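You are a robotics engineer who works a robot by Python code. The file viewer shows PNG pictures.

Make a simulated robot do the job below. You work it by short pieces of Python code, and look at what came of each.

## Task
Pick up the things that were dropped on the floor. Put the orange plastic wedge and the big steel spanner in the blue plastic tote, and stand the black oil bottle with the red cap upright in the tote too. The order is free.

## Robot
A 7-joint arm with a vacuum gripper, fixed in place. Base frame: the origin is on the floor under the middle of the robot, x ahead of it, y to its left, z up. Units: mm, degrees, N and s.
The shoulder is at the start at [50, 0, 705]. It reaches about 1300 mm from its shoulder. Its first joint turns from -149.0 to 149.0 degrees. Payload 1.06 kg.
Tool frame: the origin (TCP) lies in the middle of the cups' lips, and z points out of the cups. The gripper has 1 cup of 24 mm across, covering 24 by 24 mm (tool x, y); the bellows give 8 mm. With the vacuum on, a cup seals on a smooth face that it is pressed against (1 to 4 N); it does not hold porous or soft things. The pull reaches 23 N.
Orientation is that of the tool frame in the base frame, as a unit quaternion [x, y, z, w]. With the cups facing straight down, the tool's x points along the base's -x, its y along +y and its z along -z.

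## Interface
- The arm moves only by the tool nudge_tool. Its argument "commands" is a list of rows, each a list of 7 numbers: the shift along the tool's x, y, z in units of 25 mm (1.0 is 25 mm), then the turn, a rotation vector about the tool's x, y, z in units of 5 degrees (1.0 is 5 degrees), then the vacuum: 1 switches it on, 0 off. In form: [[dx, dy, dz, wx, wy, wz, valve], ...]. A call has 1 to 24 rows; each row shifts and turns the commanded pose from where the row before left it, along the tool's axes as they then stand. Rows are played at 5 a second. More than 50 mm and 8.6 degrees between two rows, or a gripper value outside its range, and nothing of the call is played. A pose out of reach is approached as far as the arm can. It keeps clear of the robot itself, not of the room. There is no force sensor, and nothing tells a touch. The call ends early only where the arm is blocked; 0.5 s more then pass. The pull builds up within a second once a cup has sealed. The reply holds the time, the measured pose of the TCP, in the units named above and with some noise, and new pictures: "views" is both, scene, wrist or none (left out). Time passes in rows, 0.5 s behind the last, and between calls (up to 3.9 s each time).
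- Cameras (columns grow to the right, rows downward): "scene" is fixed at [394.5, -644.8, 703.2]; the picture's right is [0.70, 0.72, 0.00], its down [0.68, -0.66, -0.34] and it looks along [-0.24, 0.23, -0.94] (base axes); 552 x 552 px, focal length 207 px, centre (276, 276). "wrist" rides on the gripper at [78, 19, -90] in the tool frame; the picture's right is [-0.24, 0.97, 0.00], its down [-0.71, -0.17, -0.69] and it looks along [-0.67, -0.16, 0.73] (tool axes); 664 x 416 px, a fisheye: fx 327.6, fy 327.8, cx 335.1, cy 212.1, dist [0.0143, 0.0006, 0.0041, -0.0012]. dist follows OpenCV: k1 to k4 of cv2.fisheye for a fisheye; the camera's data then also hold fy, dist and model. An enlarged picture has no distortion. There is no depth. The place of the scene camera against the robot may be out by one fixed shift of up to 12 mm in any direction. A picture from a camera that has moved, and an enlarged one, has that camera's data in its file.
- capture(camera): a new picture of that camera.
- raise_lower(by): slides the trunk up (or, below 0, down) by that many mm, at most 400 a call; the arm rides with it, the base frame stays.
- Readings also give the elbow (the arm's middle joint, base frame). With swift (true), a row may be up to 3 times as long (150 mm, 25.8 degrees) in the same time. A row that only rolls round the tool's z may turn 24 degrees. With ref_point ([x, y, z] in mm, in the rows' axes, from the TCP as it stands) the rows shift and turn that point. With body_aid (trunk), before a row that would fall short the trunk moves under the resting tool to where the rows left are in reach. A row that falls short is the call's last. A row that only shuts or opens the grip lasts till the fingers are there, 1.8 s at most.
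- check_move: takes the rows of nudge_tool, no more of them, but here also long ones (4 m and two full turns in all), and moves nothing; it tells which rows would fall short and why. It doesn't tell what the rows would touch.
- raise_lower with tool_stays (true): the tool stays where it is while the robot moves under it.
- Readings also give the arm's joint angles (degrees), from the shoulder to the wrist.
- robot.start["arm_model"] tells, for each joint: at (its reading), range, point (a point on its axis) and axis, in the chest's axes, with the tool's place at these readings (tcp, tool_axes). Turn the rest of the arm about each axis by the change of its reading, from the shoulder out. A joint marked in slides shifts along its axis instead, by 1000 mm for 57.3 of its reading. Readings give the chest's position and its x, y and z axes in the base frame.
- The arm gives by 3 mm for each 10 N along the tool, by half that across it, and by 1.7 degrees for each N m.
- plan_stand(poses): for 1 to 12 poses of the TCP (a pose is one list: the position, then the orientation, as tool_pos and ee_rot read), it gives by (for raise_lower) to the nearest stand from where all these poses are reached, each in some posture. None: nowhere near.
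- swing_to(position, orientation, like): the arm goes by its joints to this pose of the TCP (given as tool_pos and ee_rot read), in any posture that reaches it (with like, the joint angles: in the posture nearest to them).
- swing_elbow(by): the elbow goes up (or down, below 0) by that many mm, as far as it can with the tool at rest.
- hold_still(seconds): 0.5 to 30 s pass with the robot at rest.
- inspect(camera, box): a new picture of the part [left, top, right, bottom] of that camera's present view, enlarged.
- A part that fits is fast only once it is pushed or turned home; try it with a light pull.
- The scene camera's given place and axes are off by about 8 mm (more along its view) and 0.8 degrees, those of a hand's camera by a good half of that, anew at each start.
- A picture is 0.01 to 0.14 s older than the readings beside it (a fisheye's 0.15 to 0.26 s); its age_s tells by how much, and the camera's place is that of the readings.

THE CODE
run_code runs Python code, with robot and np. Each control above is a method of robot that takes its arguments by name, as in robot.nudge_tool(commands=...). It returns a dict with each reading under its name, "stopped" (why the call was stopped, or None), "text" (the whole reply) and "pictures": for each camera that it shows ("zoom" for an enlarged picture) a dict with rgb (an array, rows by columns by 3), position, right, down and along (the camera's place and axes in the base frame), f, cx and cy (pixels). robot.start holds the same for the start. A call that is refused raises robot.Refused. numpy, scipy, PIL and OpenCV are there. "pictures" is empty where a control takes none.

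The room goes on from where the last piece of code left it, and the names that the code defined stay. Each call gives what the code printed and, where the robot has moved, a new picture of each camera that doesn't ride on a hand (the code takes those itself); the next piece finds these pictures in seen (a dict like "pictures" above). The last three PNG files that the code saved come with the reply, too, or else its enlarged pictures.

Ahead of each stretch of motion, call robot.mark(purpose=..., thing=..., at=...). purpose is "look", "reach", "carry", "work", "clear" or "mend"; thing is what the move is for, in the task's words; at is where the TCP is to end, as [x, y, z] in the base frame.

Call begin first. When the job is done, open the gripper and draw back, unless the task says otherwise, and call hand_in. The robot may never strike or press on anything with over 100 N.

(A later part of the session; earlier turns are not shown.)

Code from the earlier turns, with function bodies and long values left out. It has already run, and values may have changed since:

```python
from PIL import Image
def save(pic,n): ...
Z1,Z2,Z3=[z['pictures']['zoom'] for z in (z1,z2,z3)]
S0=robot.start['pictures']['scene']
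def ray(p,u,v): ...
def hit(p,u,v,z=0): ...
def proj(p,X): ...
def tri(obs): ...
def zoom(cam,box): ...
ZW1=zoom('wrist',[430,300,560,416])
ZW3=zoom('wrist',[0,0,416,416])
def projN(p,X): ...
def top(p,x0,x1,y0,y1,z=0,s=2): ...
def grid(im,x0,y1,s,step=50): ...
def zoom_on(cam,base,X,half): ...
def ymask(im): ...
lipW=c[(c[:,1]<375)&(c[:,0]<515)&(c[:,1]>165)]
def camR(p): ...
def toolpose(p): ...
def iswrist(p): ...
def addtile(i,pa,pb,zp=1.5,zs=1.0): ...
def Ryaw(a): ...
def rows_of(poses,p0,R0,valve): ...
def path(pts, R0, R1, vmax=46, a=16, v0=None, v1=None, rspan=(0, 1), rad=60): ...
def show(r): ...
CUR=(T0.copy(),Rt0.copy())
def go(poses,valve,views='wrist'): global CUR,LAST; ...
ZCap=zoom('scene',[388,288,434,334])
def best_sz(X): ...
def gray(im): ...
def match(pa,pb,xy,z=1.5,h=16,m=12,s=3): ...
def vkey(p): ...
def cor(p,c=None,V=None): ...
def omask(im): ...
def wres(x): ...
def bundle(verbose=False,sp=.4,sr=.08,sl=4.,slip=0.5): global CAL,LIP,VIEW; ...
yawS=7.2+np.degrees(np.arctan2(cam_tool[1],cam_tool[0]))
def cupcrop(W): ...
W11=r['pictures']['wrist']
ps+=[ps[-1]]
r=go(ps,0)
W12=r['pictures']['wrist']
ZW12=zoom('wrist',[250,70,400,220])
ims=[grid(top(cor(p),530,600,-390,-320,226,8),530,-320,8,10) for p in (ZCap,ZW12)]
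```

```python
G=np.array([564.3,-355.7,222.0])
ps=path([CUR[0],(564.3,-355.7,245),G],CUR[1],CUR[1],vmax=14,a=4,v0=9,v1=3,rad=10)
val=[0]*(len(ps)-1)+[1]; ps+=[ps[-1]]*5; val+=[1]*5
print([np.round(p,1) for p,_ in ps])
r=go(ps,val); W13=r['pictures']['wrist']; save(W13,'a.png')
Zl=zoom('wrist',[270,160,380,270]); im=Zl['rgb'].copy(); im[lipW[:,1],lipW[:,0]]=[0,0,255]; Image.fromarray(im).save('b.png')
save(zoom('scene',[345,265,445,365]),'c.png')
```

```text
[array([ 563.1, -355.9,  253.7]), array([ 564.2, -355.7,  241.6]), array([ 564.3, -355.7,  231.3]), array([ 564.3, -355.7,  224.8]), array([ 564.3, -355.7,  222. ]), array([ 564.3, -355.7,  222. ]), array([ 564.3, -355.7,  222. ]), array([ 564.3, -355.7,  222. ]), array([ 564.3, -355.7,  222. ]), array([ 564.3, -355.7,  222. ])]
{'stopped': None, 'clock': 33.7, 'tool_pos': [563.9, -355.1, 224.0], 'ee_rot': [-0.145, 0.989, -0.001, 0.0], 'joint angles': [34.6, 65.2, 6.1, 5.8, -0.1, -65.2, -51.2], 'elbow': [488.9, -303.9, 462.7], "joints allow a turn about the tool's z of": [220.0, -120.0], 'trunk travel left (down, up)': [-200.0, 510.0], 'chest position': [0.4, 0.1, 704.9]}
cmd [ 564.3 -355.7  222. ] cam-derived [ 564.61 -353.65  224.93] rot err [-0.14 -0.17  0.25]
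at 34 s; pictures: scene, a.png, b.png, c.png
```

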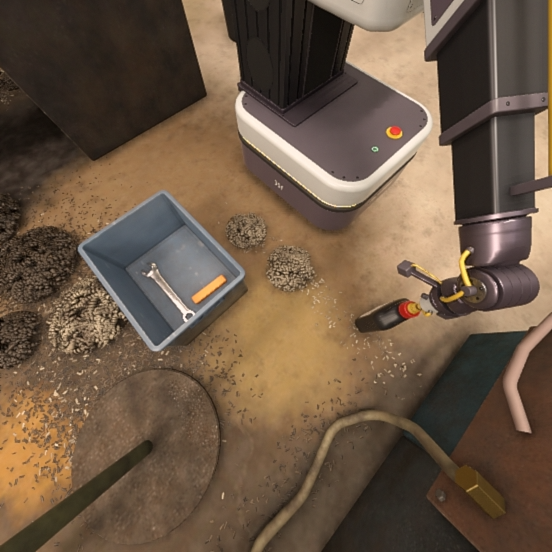

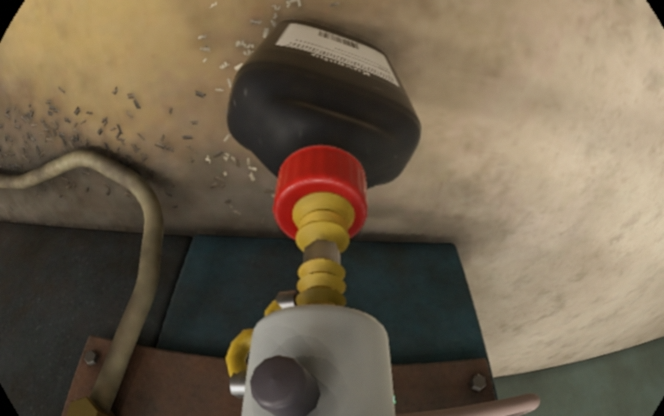

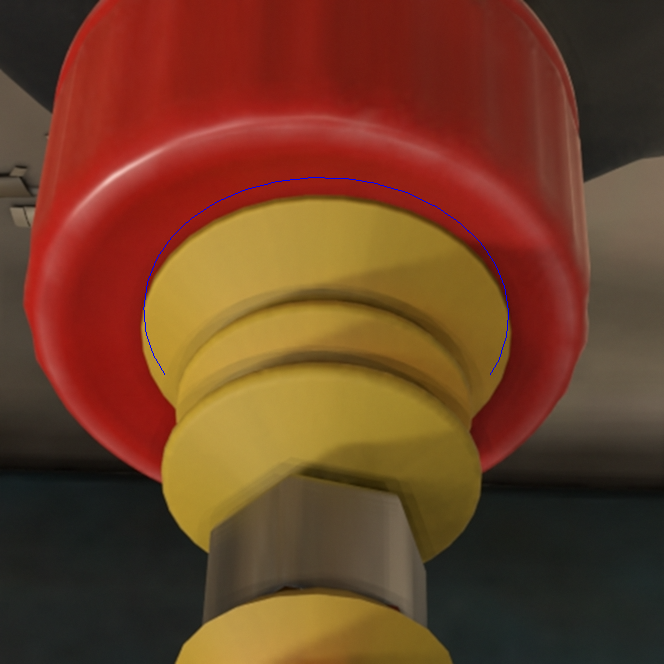

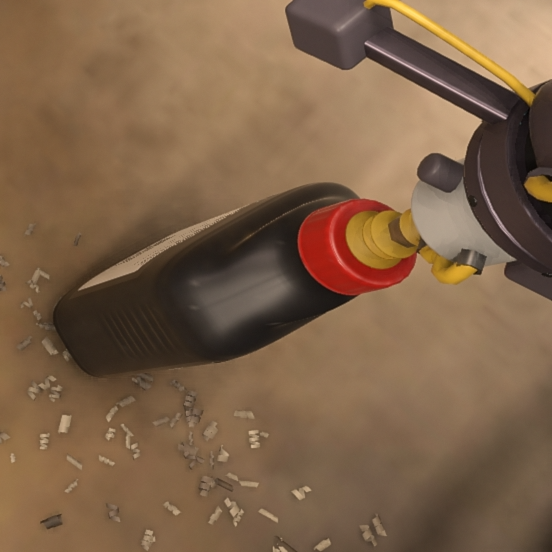

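```python
robot.mark(purpose='carry',thing='black oil bottle with the red cap',at=[-10,-672,229])
ps=path([CUR[0],(564.3,-355.7,266)],CUR[1],CUR[1],vmax=12,a=3,v0=4,v1=7)
print([np.round(p,1) for p,_ in ps])
r=go(ps,1); W14=r['pictures']['wrist']; save(W14,'a.png')
save(zoom('scene',[345,265,445,365]),'c.png')
```

```text
[array([ 564.3, -355.7,  225.5]), array([ 564.3, -355.7,  231.7]), array([ 564.3, -355.7,  240.5]), array([ 564.3, -355.7,  251. ]), array([ 564.3, -355.7,  259.8]), array([ 564.3, -355.7,  266. ])]
{'stopped': None, 'clock': 35.4, 'tool_pos': [564.9, -355.3, 267.3], 'ee_rot': [-0.145, 0.989, 0.001, 0.0], 'joint angles': [34.6, 68.6, 5.6, 5.3, 0.0, -68.7, -51.3], 'elbow': [489.5, -301.6, 497.2], "joints allow a turn about the tool's z of": [220.0, -120.0], 'trunk travel left (down, up)': [-200.0, 510.0], 'chest position': [0.7, -0.1, 704.9]}
cmd [ 564.3 -355.7  266. ] cam-derived [ 565.38 -354.52  266.75] rot err [ 0.19 -0.02  0.25]
at 36 s; pictures: scene, a.png, c.png
```

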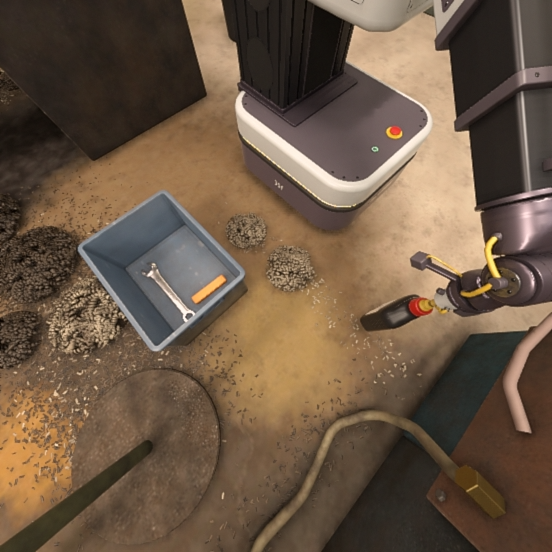

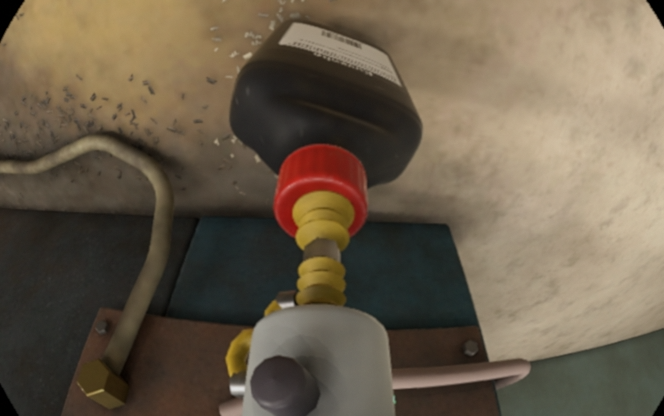

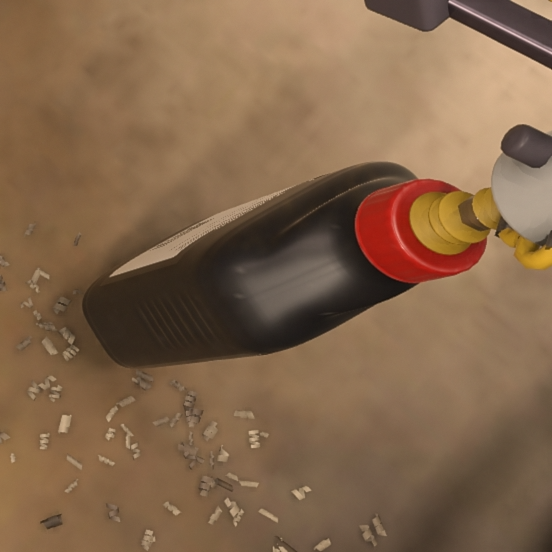

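```python
ps=path([CUR[0],(490,-398,445),(-12,-674,445),(-12,-674,255)],CUR[1],CUR[1],vmax=44,a=9,v0=11,v1=8,rad=[100,60])
print(len(ps),[np.round(p) for p,_ in ps])
ck=robot.check_move(commands=rows_of(ps[:24],*CUR,1))['text']; print(ck)
if len(ps)<=24 and ck.startswith('every row'):
    r=go(ps,1); W15=r['pictures']['wrist']; save(W15,'a.png')
    save(zoom('scene',[65,150,265,350]),'b.png')
```

```text
25 [array([ 560., -358.,  276.]), array([ 553., -362.,  294.]), array([ 542., -368.,  319.]), array([ 528., -376.,  353.]), array([ 509., -387.,  390.]), array([ 481., -403.,  420.]), array([ 447., -422.,  438.]), array([ 410., -442.,  445.]), array([ 372., -463.,  445.]), array([ 334., -484.,  445.]), array([ 296., -505.,  445.]), array([ 258., -526.,  445.]), array([ 220., -547.,  445.]), array([ 182., -568.,  445.]), array([ 144., -588.,  445.]), array([ 106., -609.,  445.]), array([  68., -630.,  445.]), array([  30., -651.,  444.]), array([  -3., -669.,  424.]), array([ -12., -674.,  383.]), array([ -12., -674.,  340.]), array([ -12., -674.,  305.]), array([ -12., -674.,  280.]), array([ -12., -674.,  263.]), array([ -12., -674.,  255.])]
every row is in reach
at 36 s; pictures: scene
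```

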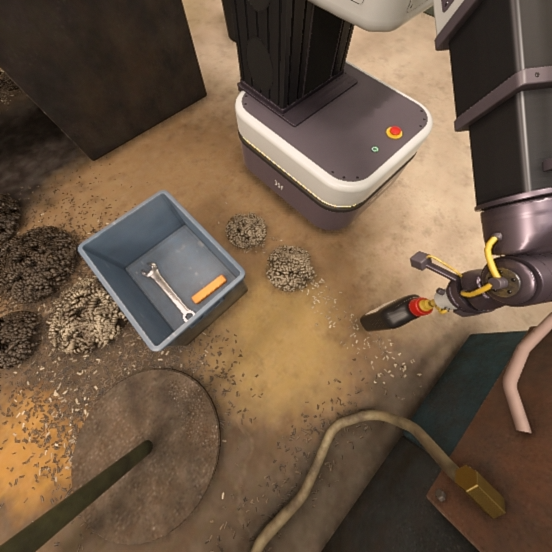

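```python
robot.mark(purpose='carry',thing='black oil bottle with the red cap',at=[0,-674,229])
ps=path([CUR[0],(490,-398,445),(0,-674,445),(0,-674,268)],CUR[1],CUR[1],vmax=44,a=9,v0=11,v1=8,rad=[100,85])
print(len(ps),[np.round(p) for p,_ in ps])
ck=robot.check_move(commands=rows_of(ps[:24],*CUR,1))['text']; print(ck)
if len(ps)<=24 and ck.startswith('every row'):
    r=go(ps,1); W15=r['pictures']['wrist']; save(W15,'a.png')
    save(zoom('scene',[65,150,265,350]),'b.png')
```

```text
24 [array([ 560., -358.,  276.]), array([ 553., -362.,  294.]), array([ 542., -368.,  320.]), array([ 528., -377.,  354.]), array([ 508., -388.,  391.]), array([ 480., -404.,  421.]), array([ 445., -423.,  439.]), array([ 407., -445.,  445.]), array([ 369., -466.,  445.]), array([ 331., -488.,  445.]), array([ 292., -509.,  445.]), array([ 254., -531.,  445.]), array([ 216., -552.,  445.]), array([ 178., -574.,  445.]), array([ 140., -595.,  445.]), array([ 101., -617.,  445.]), array([  63., -638.,  444.]), array([  27., -659.,  432.]), array([   5., -671.,  397.]), array([   0., -674.,  354.]), array([   0., -674.,  319.]), array([   0., -674.,  293.]), array([   0., -674.,  276.]), array([   0., -674.,  268.])]
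every row is in reach
{'stopped': None, 'clock': 40.7, 'tool_pos': [1.1, -675.2, 268.5], 'ee_rot': [-0.145, 0.989, 0.001, 0.0], 'joint angles': [94.2, 70.3, 7.0, 6.7, 0.0, -70.3, -110.9], 'elbow': [5.6, -580.3, 496.7], "joints allow a turn about the tool's z of": [280.0, -60.0], 'trunk travel left (down, up)': [-200.0, 510.0], 'chest position': [0.6, -0.2, 704.9]}
cmd [   0. -674.  268.] cam-derived [   0.93 -673.69  267.49] rot err [ 0.11 -0.06  0.22]
at 41 s; pictures: scene, a.png, b.png
```

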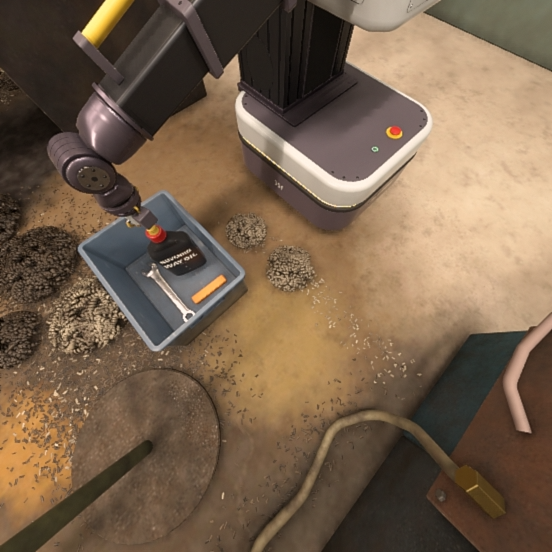

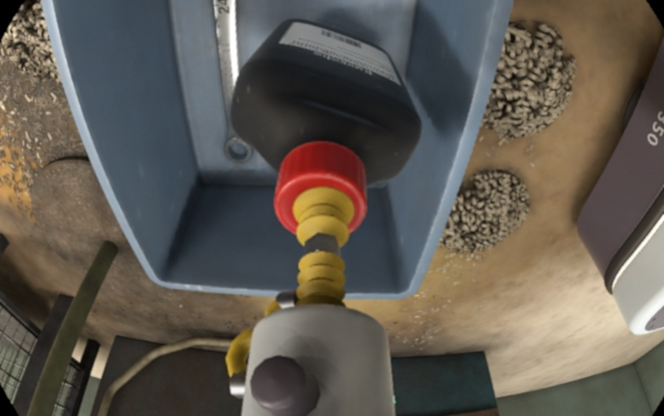

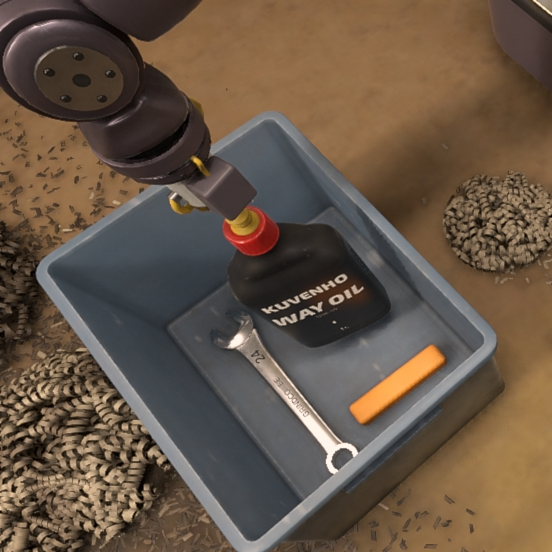

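```python
ps=path([CUR[0],(0,-674,227.5)],CUR[1],CUR[1],vmax=13,a=3.5,v0=9,v1=2.5)
ps+=[ps[-1]]
print([np.round(p,1) for p,_ in ps])
r=go(ps,1); W16=r['pictures']['wrist']; save(W16,'a.png')
ZB0=zoom('scene',[125,205,235,315]); save(ZB0,'b.png')
Zl=zoom('wrist',[270,160,380,270]); im=Zl['rgb'].copy(); im[lipW[:,1],lipW[:,0]]=[0,0,255]; Image.fromarray(im).save('c.png')
```

```text
[array([   0. , -674. ,  261.1]), array([   0. , -674. ,  251.4]), array([   0. , -674. ,  241.4]), array([   0. , -674. ,  234.1]), array([   0. , -674. ,  229.4]), array([   0. , -674. ,  227.5]), array([   0. , -674. ,  227.5])]
{'stopped': None, 'clock': 42.2, 'tool_pos': [-1.1, -673.5, 232.0], 'ee_rot': [-0.145, 0.989, 0.001, 0.0], 'joint angles': [94.3, 67.4, 7.3, 7.1, -0.1, -67.5, -111.0], 'elbow': [5.7, -580.6, 463.5], "joints allow a turn about the tool's z of": [280.0, -60.0], 'trunk travel left (down, up)': [-200.0, 510.0], 'chest position': [0.6, 0.2, 705.1]}
cmd [   0.  -674.   227.5] cam-derived [  -0.91 -672.5   231.45] rot err [0.08 0.04 0.1 ]
at 42 s; pictures: scene, a.png, b.png, c.png
```

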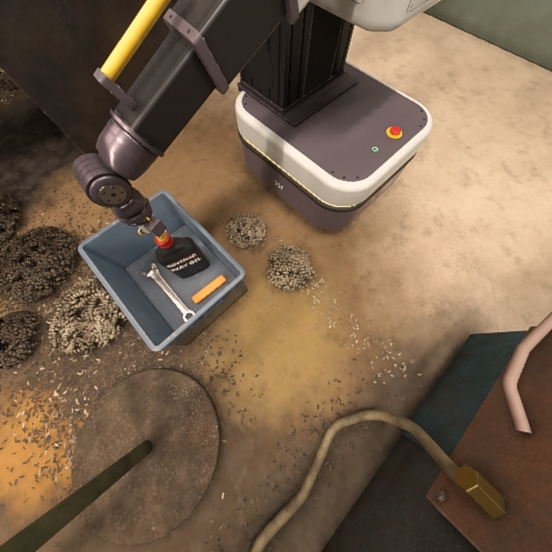

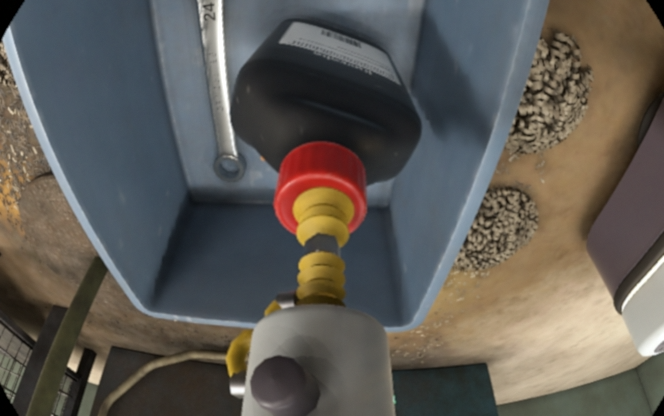

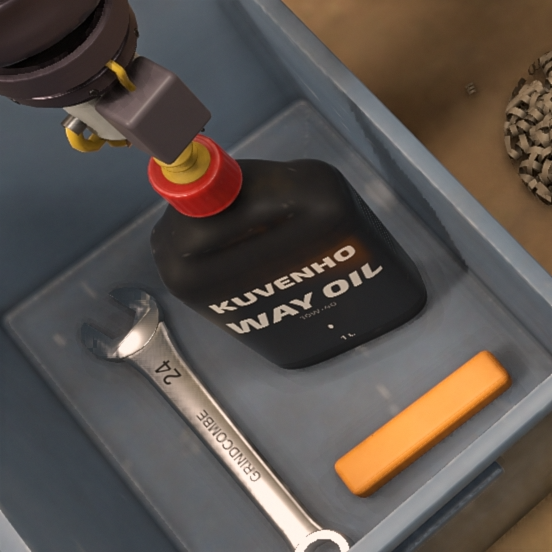

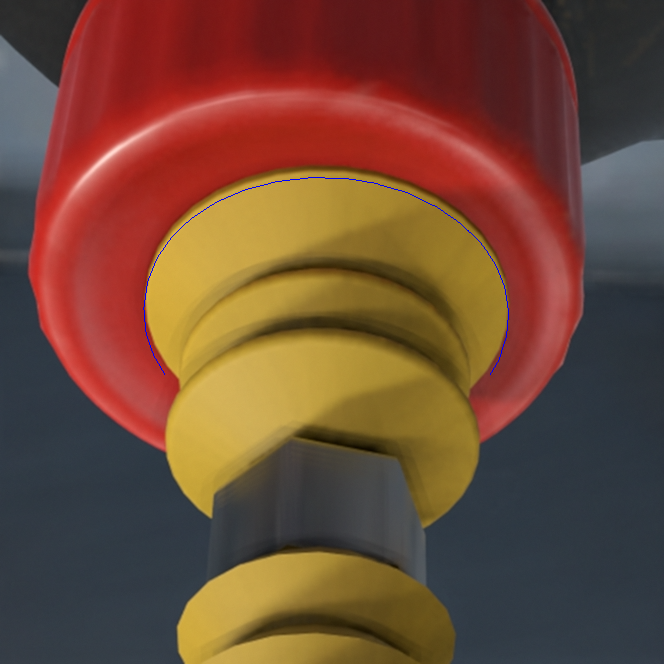

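```python
robot.mark(purpose='clear',thing='black oil bottle with the red cap',at=[0,-674,350])
ps=[(CUR[0].copy(),CUR[1])]*4+path([CUR[0],(0,-674,350)],CUR[1],CUR[1],vmax=34,a=10,v0=6,v1=10)
print([np.round(p,1) for p,_ in ps])
r=go(ps,0)
robot.hold_still(seconds=1.0)
W17=robot.capture(camera='wrist')['pictures']['wrist']; save(W17,'a.png')
ZF=zoom('scene',[65,170,265,370]); save(ZF,'b.png')
Image.fromarray(np.hstack([Z3['rgb'],ZF['rgb']])).save('b.png')
ZB1=zoom('scene',[125,205,235,315]); save(ZB1,'c.png')
```

```text
[array([   0. , -674. ,  227.5]), array([   0. , -674. ,  227.5]), array([   0. , -674. ,  227.5]), array([   0. , -674. ,  227.5]), array([   0. , -674. ,  232.7]), array([   0. , -674. ,  246.5]), array([   0. , -674. ,  268.9]), array([   0. , -674. ,  298.2]), array([   0. , -674. ,  324.1]), array([   0. , -674. ,  341.4]), array([   0., -674.,  350.])]
{'stopped': None, 'clock': 45.1, 'tool_pos': [-2.5, -672.2, 350.5], 'ee_rot': [-0.145, 0.989, 0.001, 0.0], 'joint angles': [94.4, 76.6, 6.3, 6.0, -0.1, -76.7, -111.0], 'elbow': [3.3, -574.7, 565.7], "joints allow a turn about the tool's z of": [280.0, -60.0], 'trunk travel left (down, up)': [-200.0, 510.0], 'chest position': [0.6, -0.1, 704.9]}
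cmd [   0. -674.  350.] cam-derived [  -1.82 -673.54  349.75] rot err [0.08 0.04 0.16]
at 46 s; pictures: scene, a.png, b.png, c.png
```

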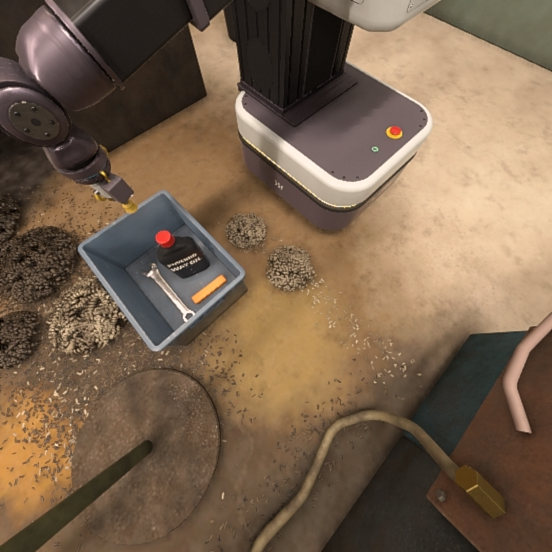

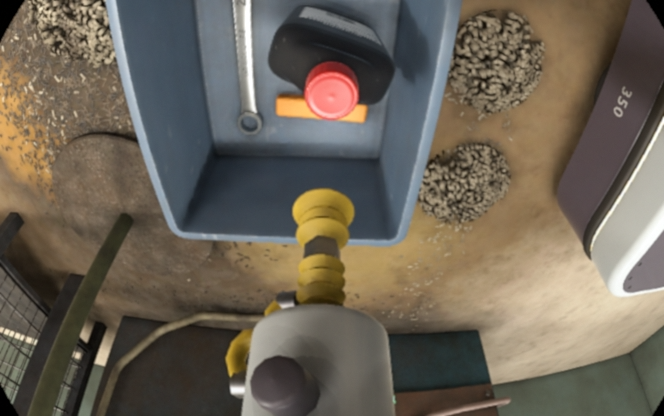

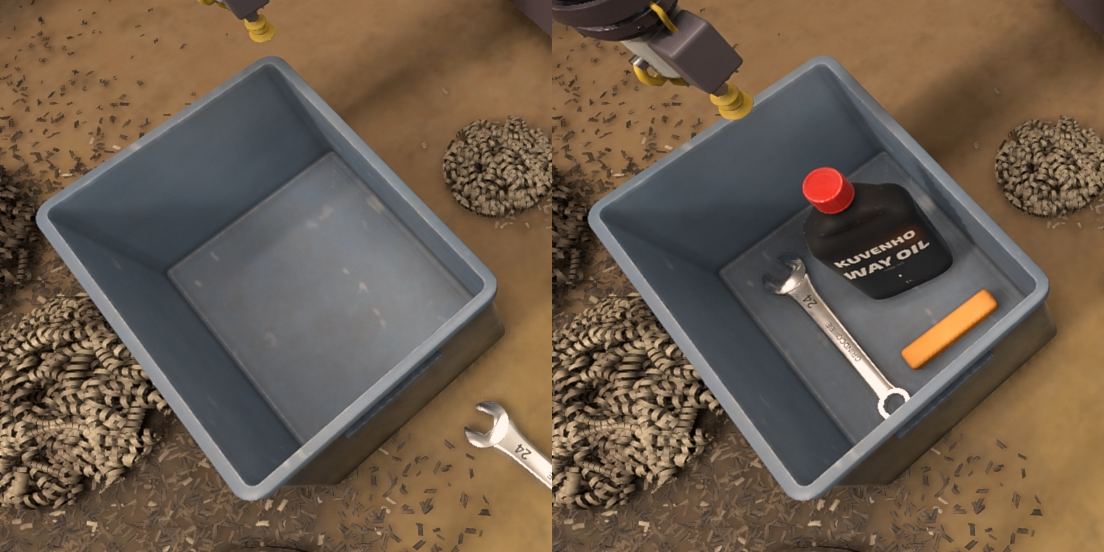

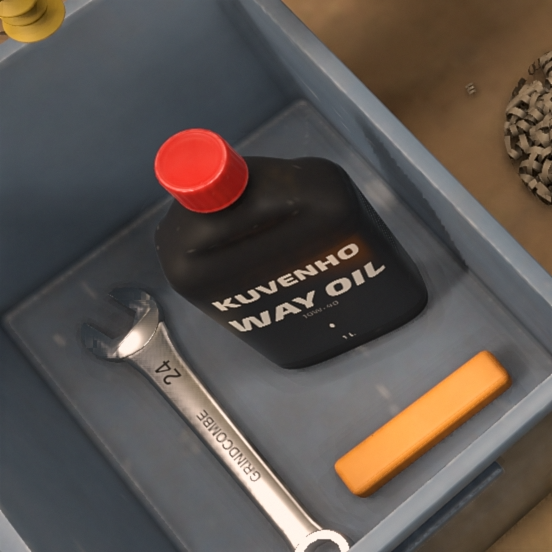

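```python
robot.hold_still(seconds=1.0)
ZB2=zoom('scene',[125,205,235,315]); W18=robot.capture(camera='wrist')['pictures']['wrist']
def redc(p):
    im=p['rgb'].astype(float); m=(im[...,0]>2.2*im[...,1])&(im[...,0]>110); v,u=np.nonzero(m); return np.array([u.mean(),v.mean()])
print(redc(ZB1),redc(ZB2),redc(W17),redc(W18))
print('cap top',tri([(cor(ZB2),193,160),(cor(W18),331,96)]))
a=hit(cor(ZB2),290,368,4); b=hit(cor(ZB2),425,312,4); print('front foot edge',a,b,(a+b)/2)
```

```text
[200.69 170.06] [200.71 170.04] [329.31  74.93] [328.21  76.79]
cap top (array([  -1.87, -670.33,  227.98]), [array([-1.4,  1.1]), array([ 1.3, -0. ])])
front foot edge [   2.5  -725.11    4.  ] [  35.43 -629.07    4.  ] [  18.96 -677.09    4.  ]
at 47 s; pictures: scene, 170_zoom.png
```

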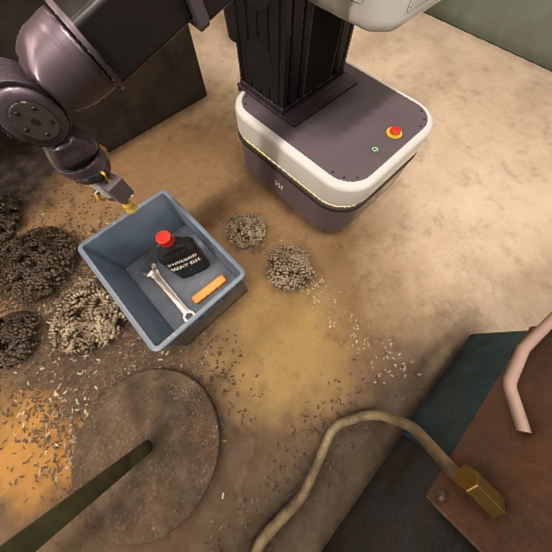

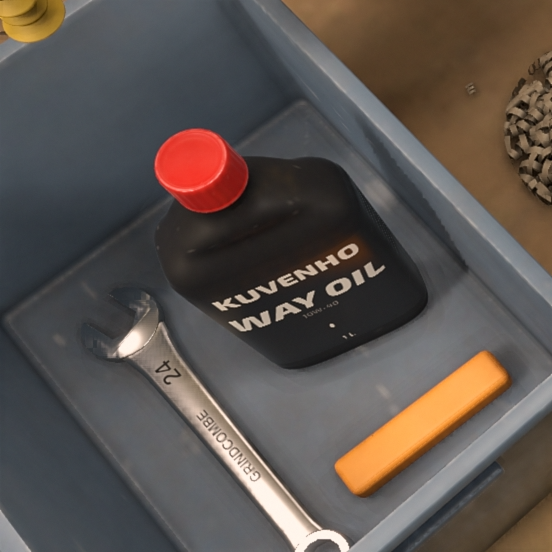

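Request:
hand_in()

```text
Handed in.
```

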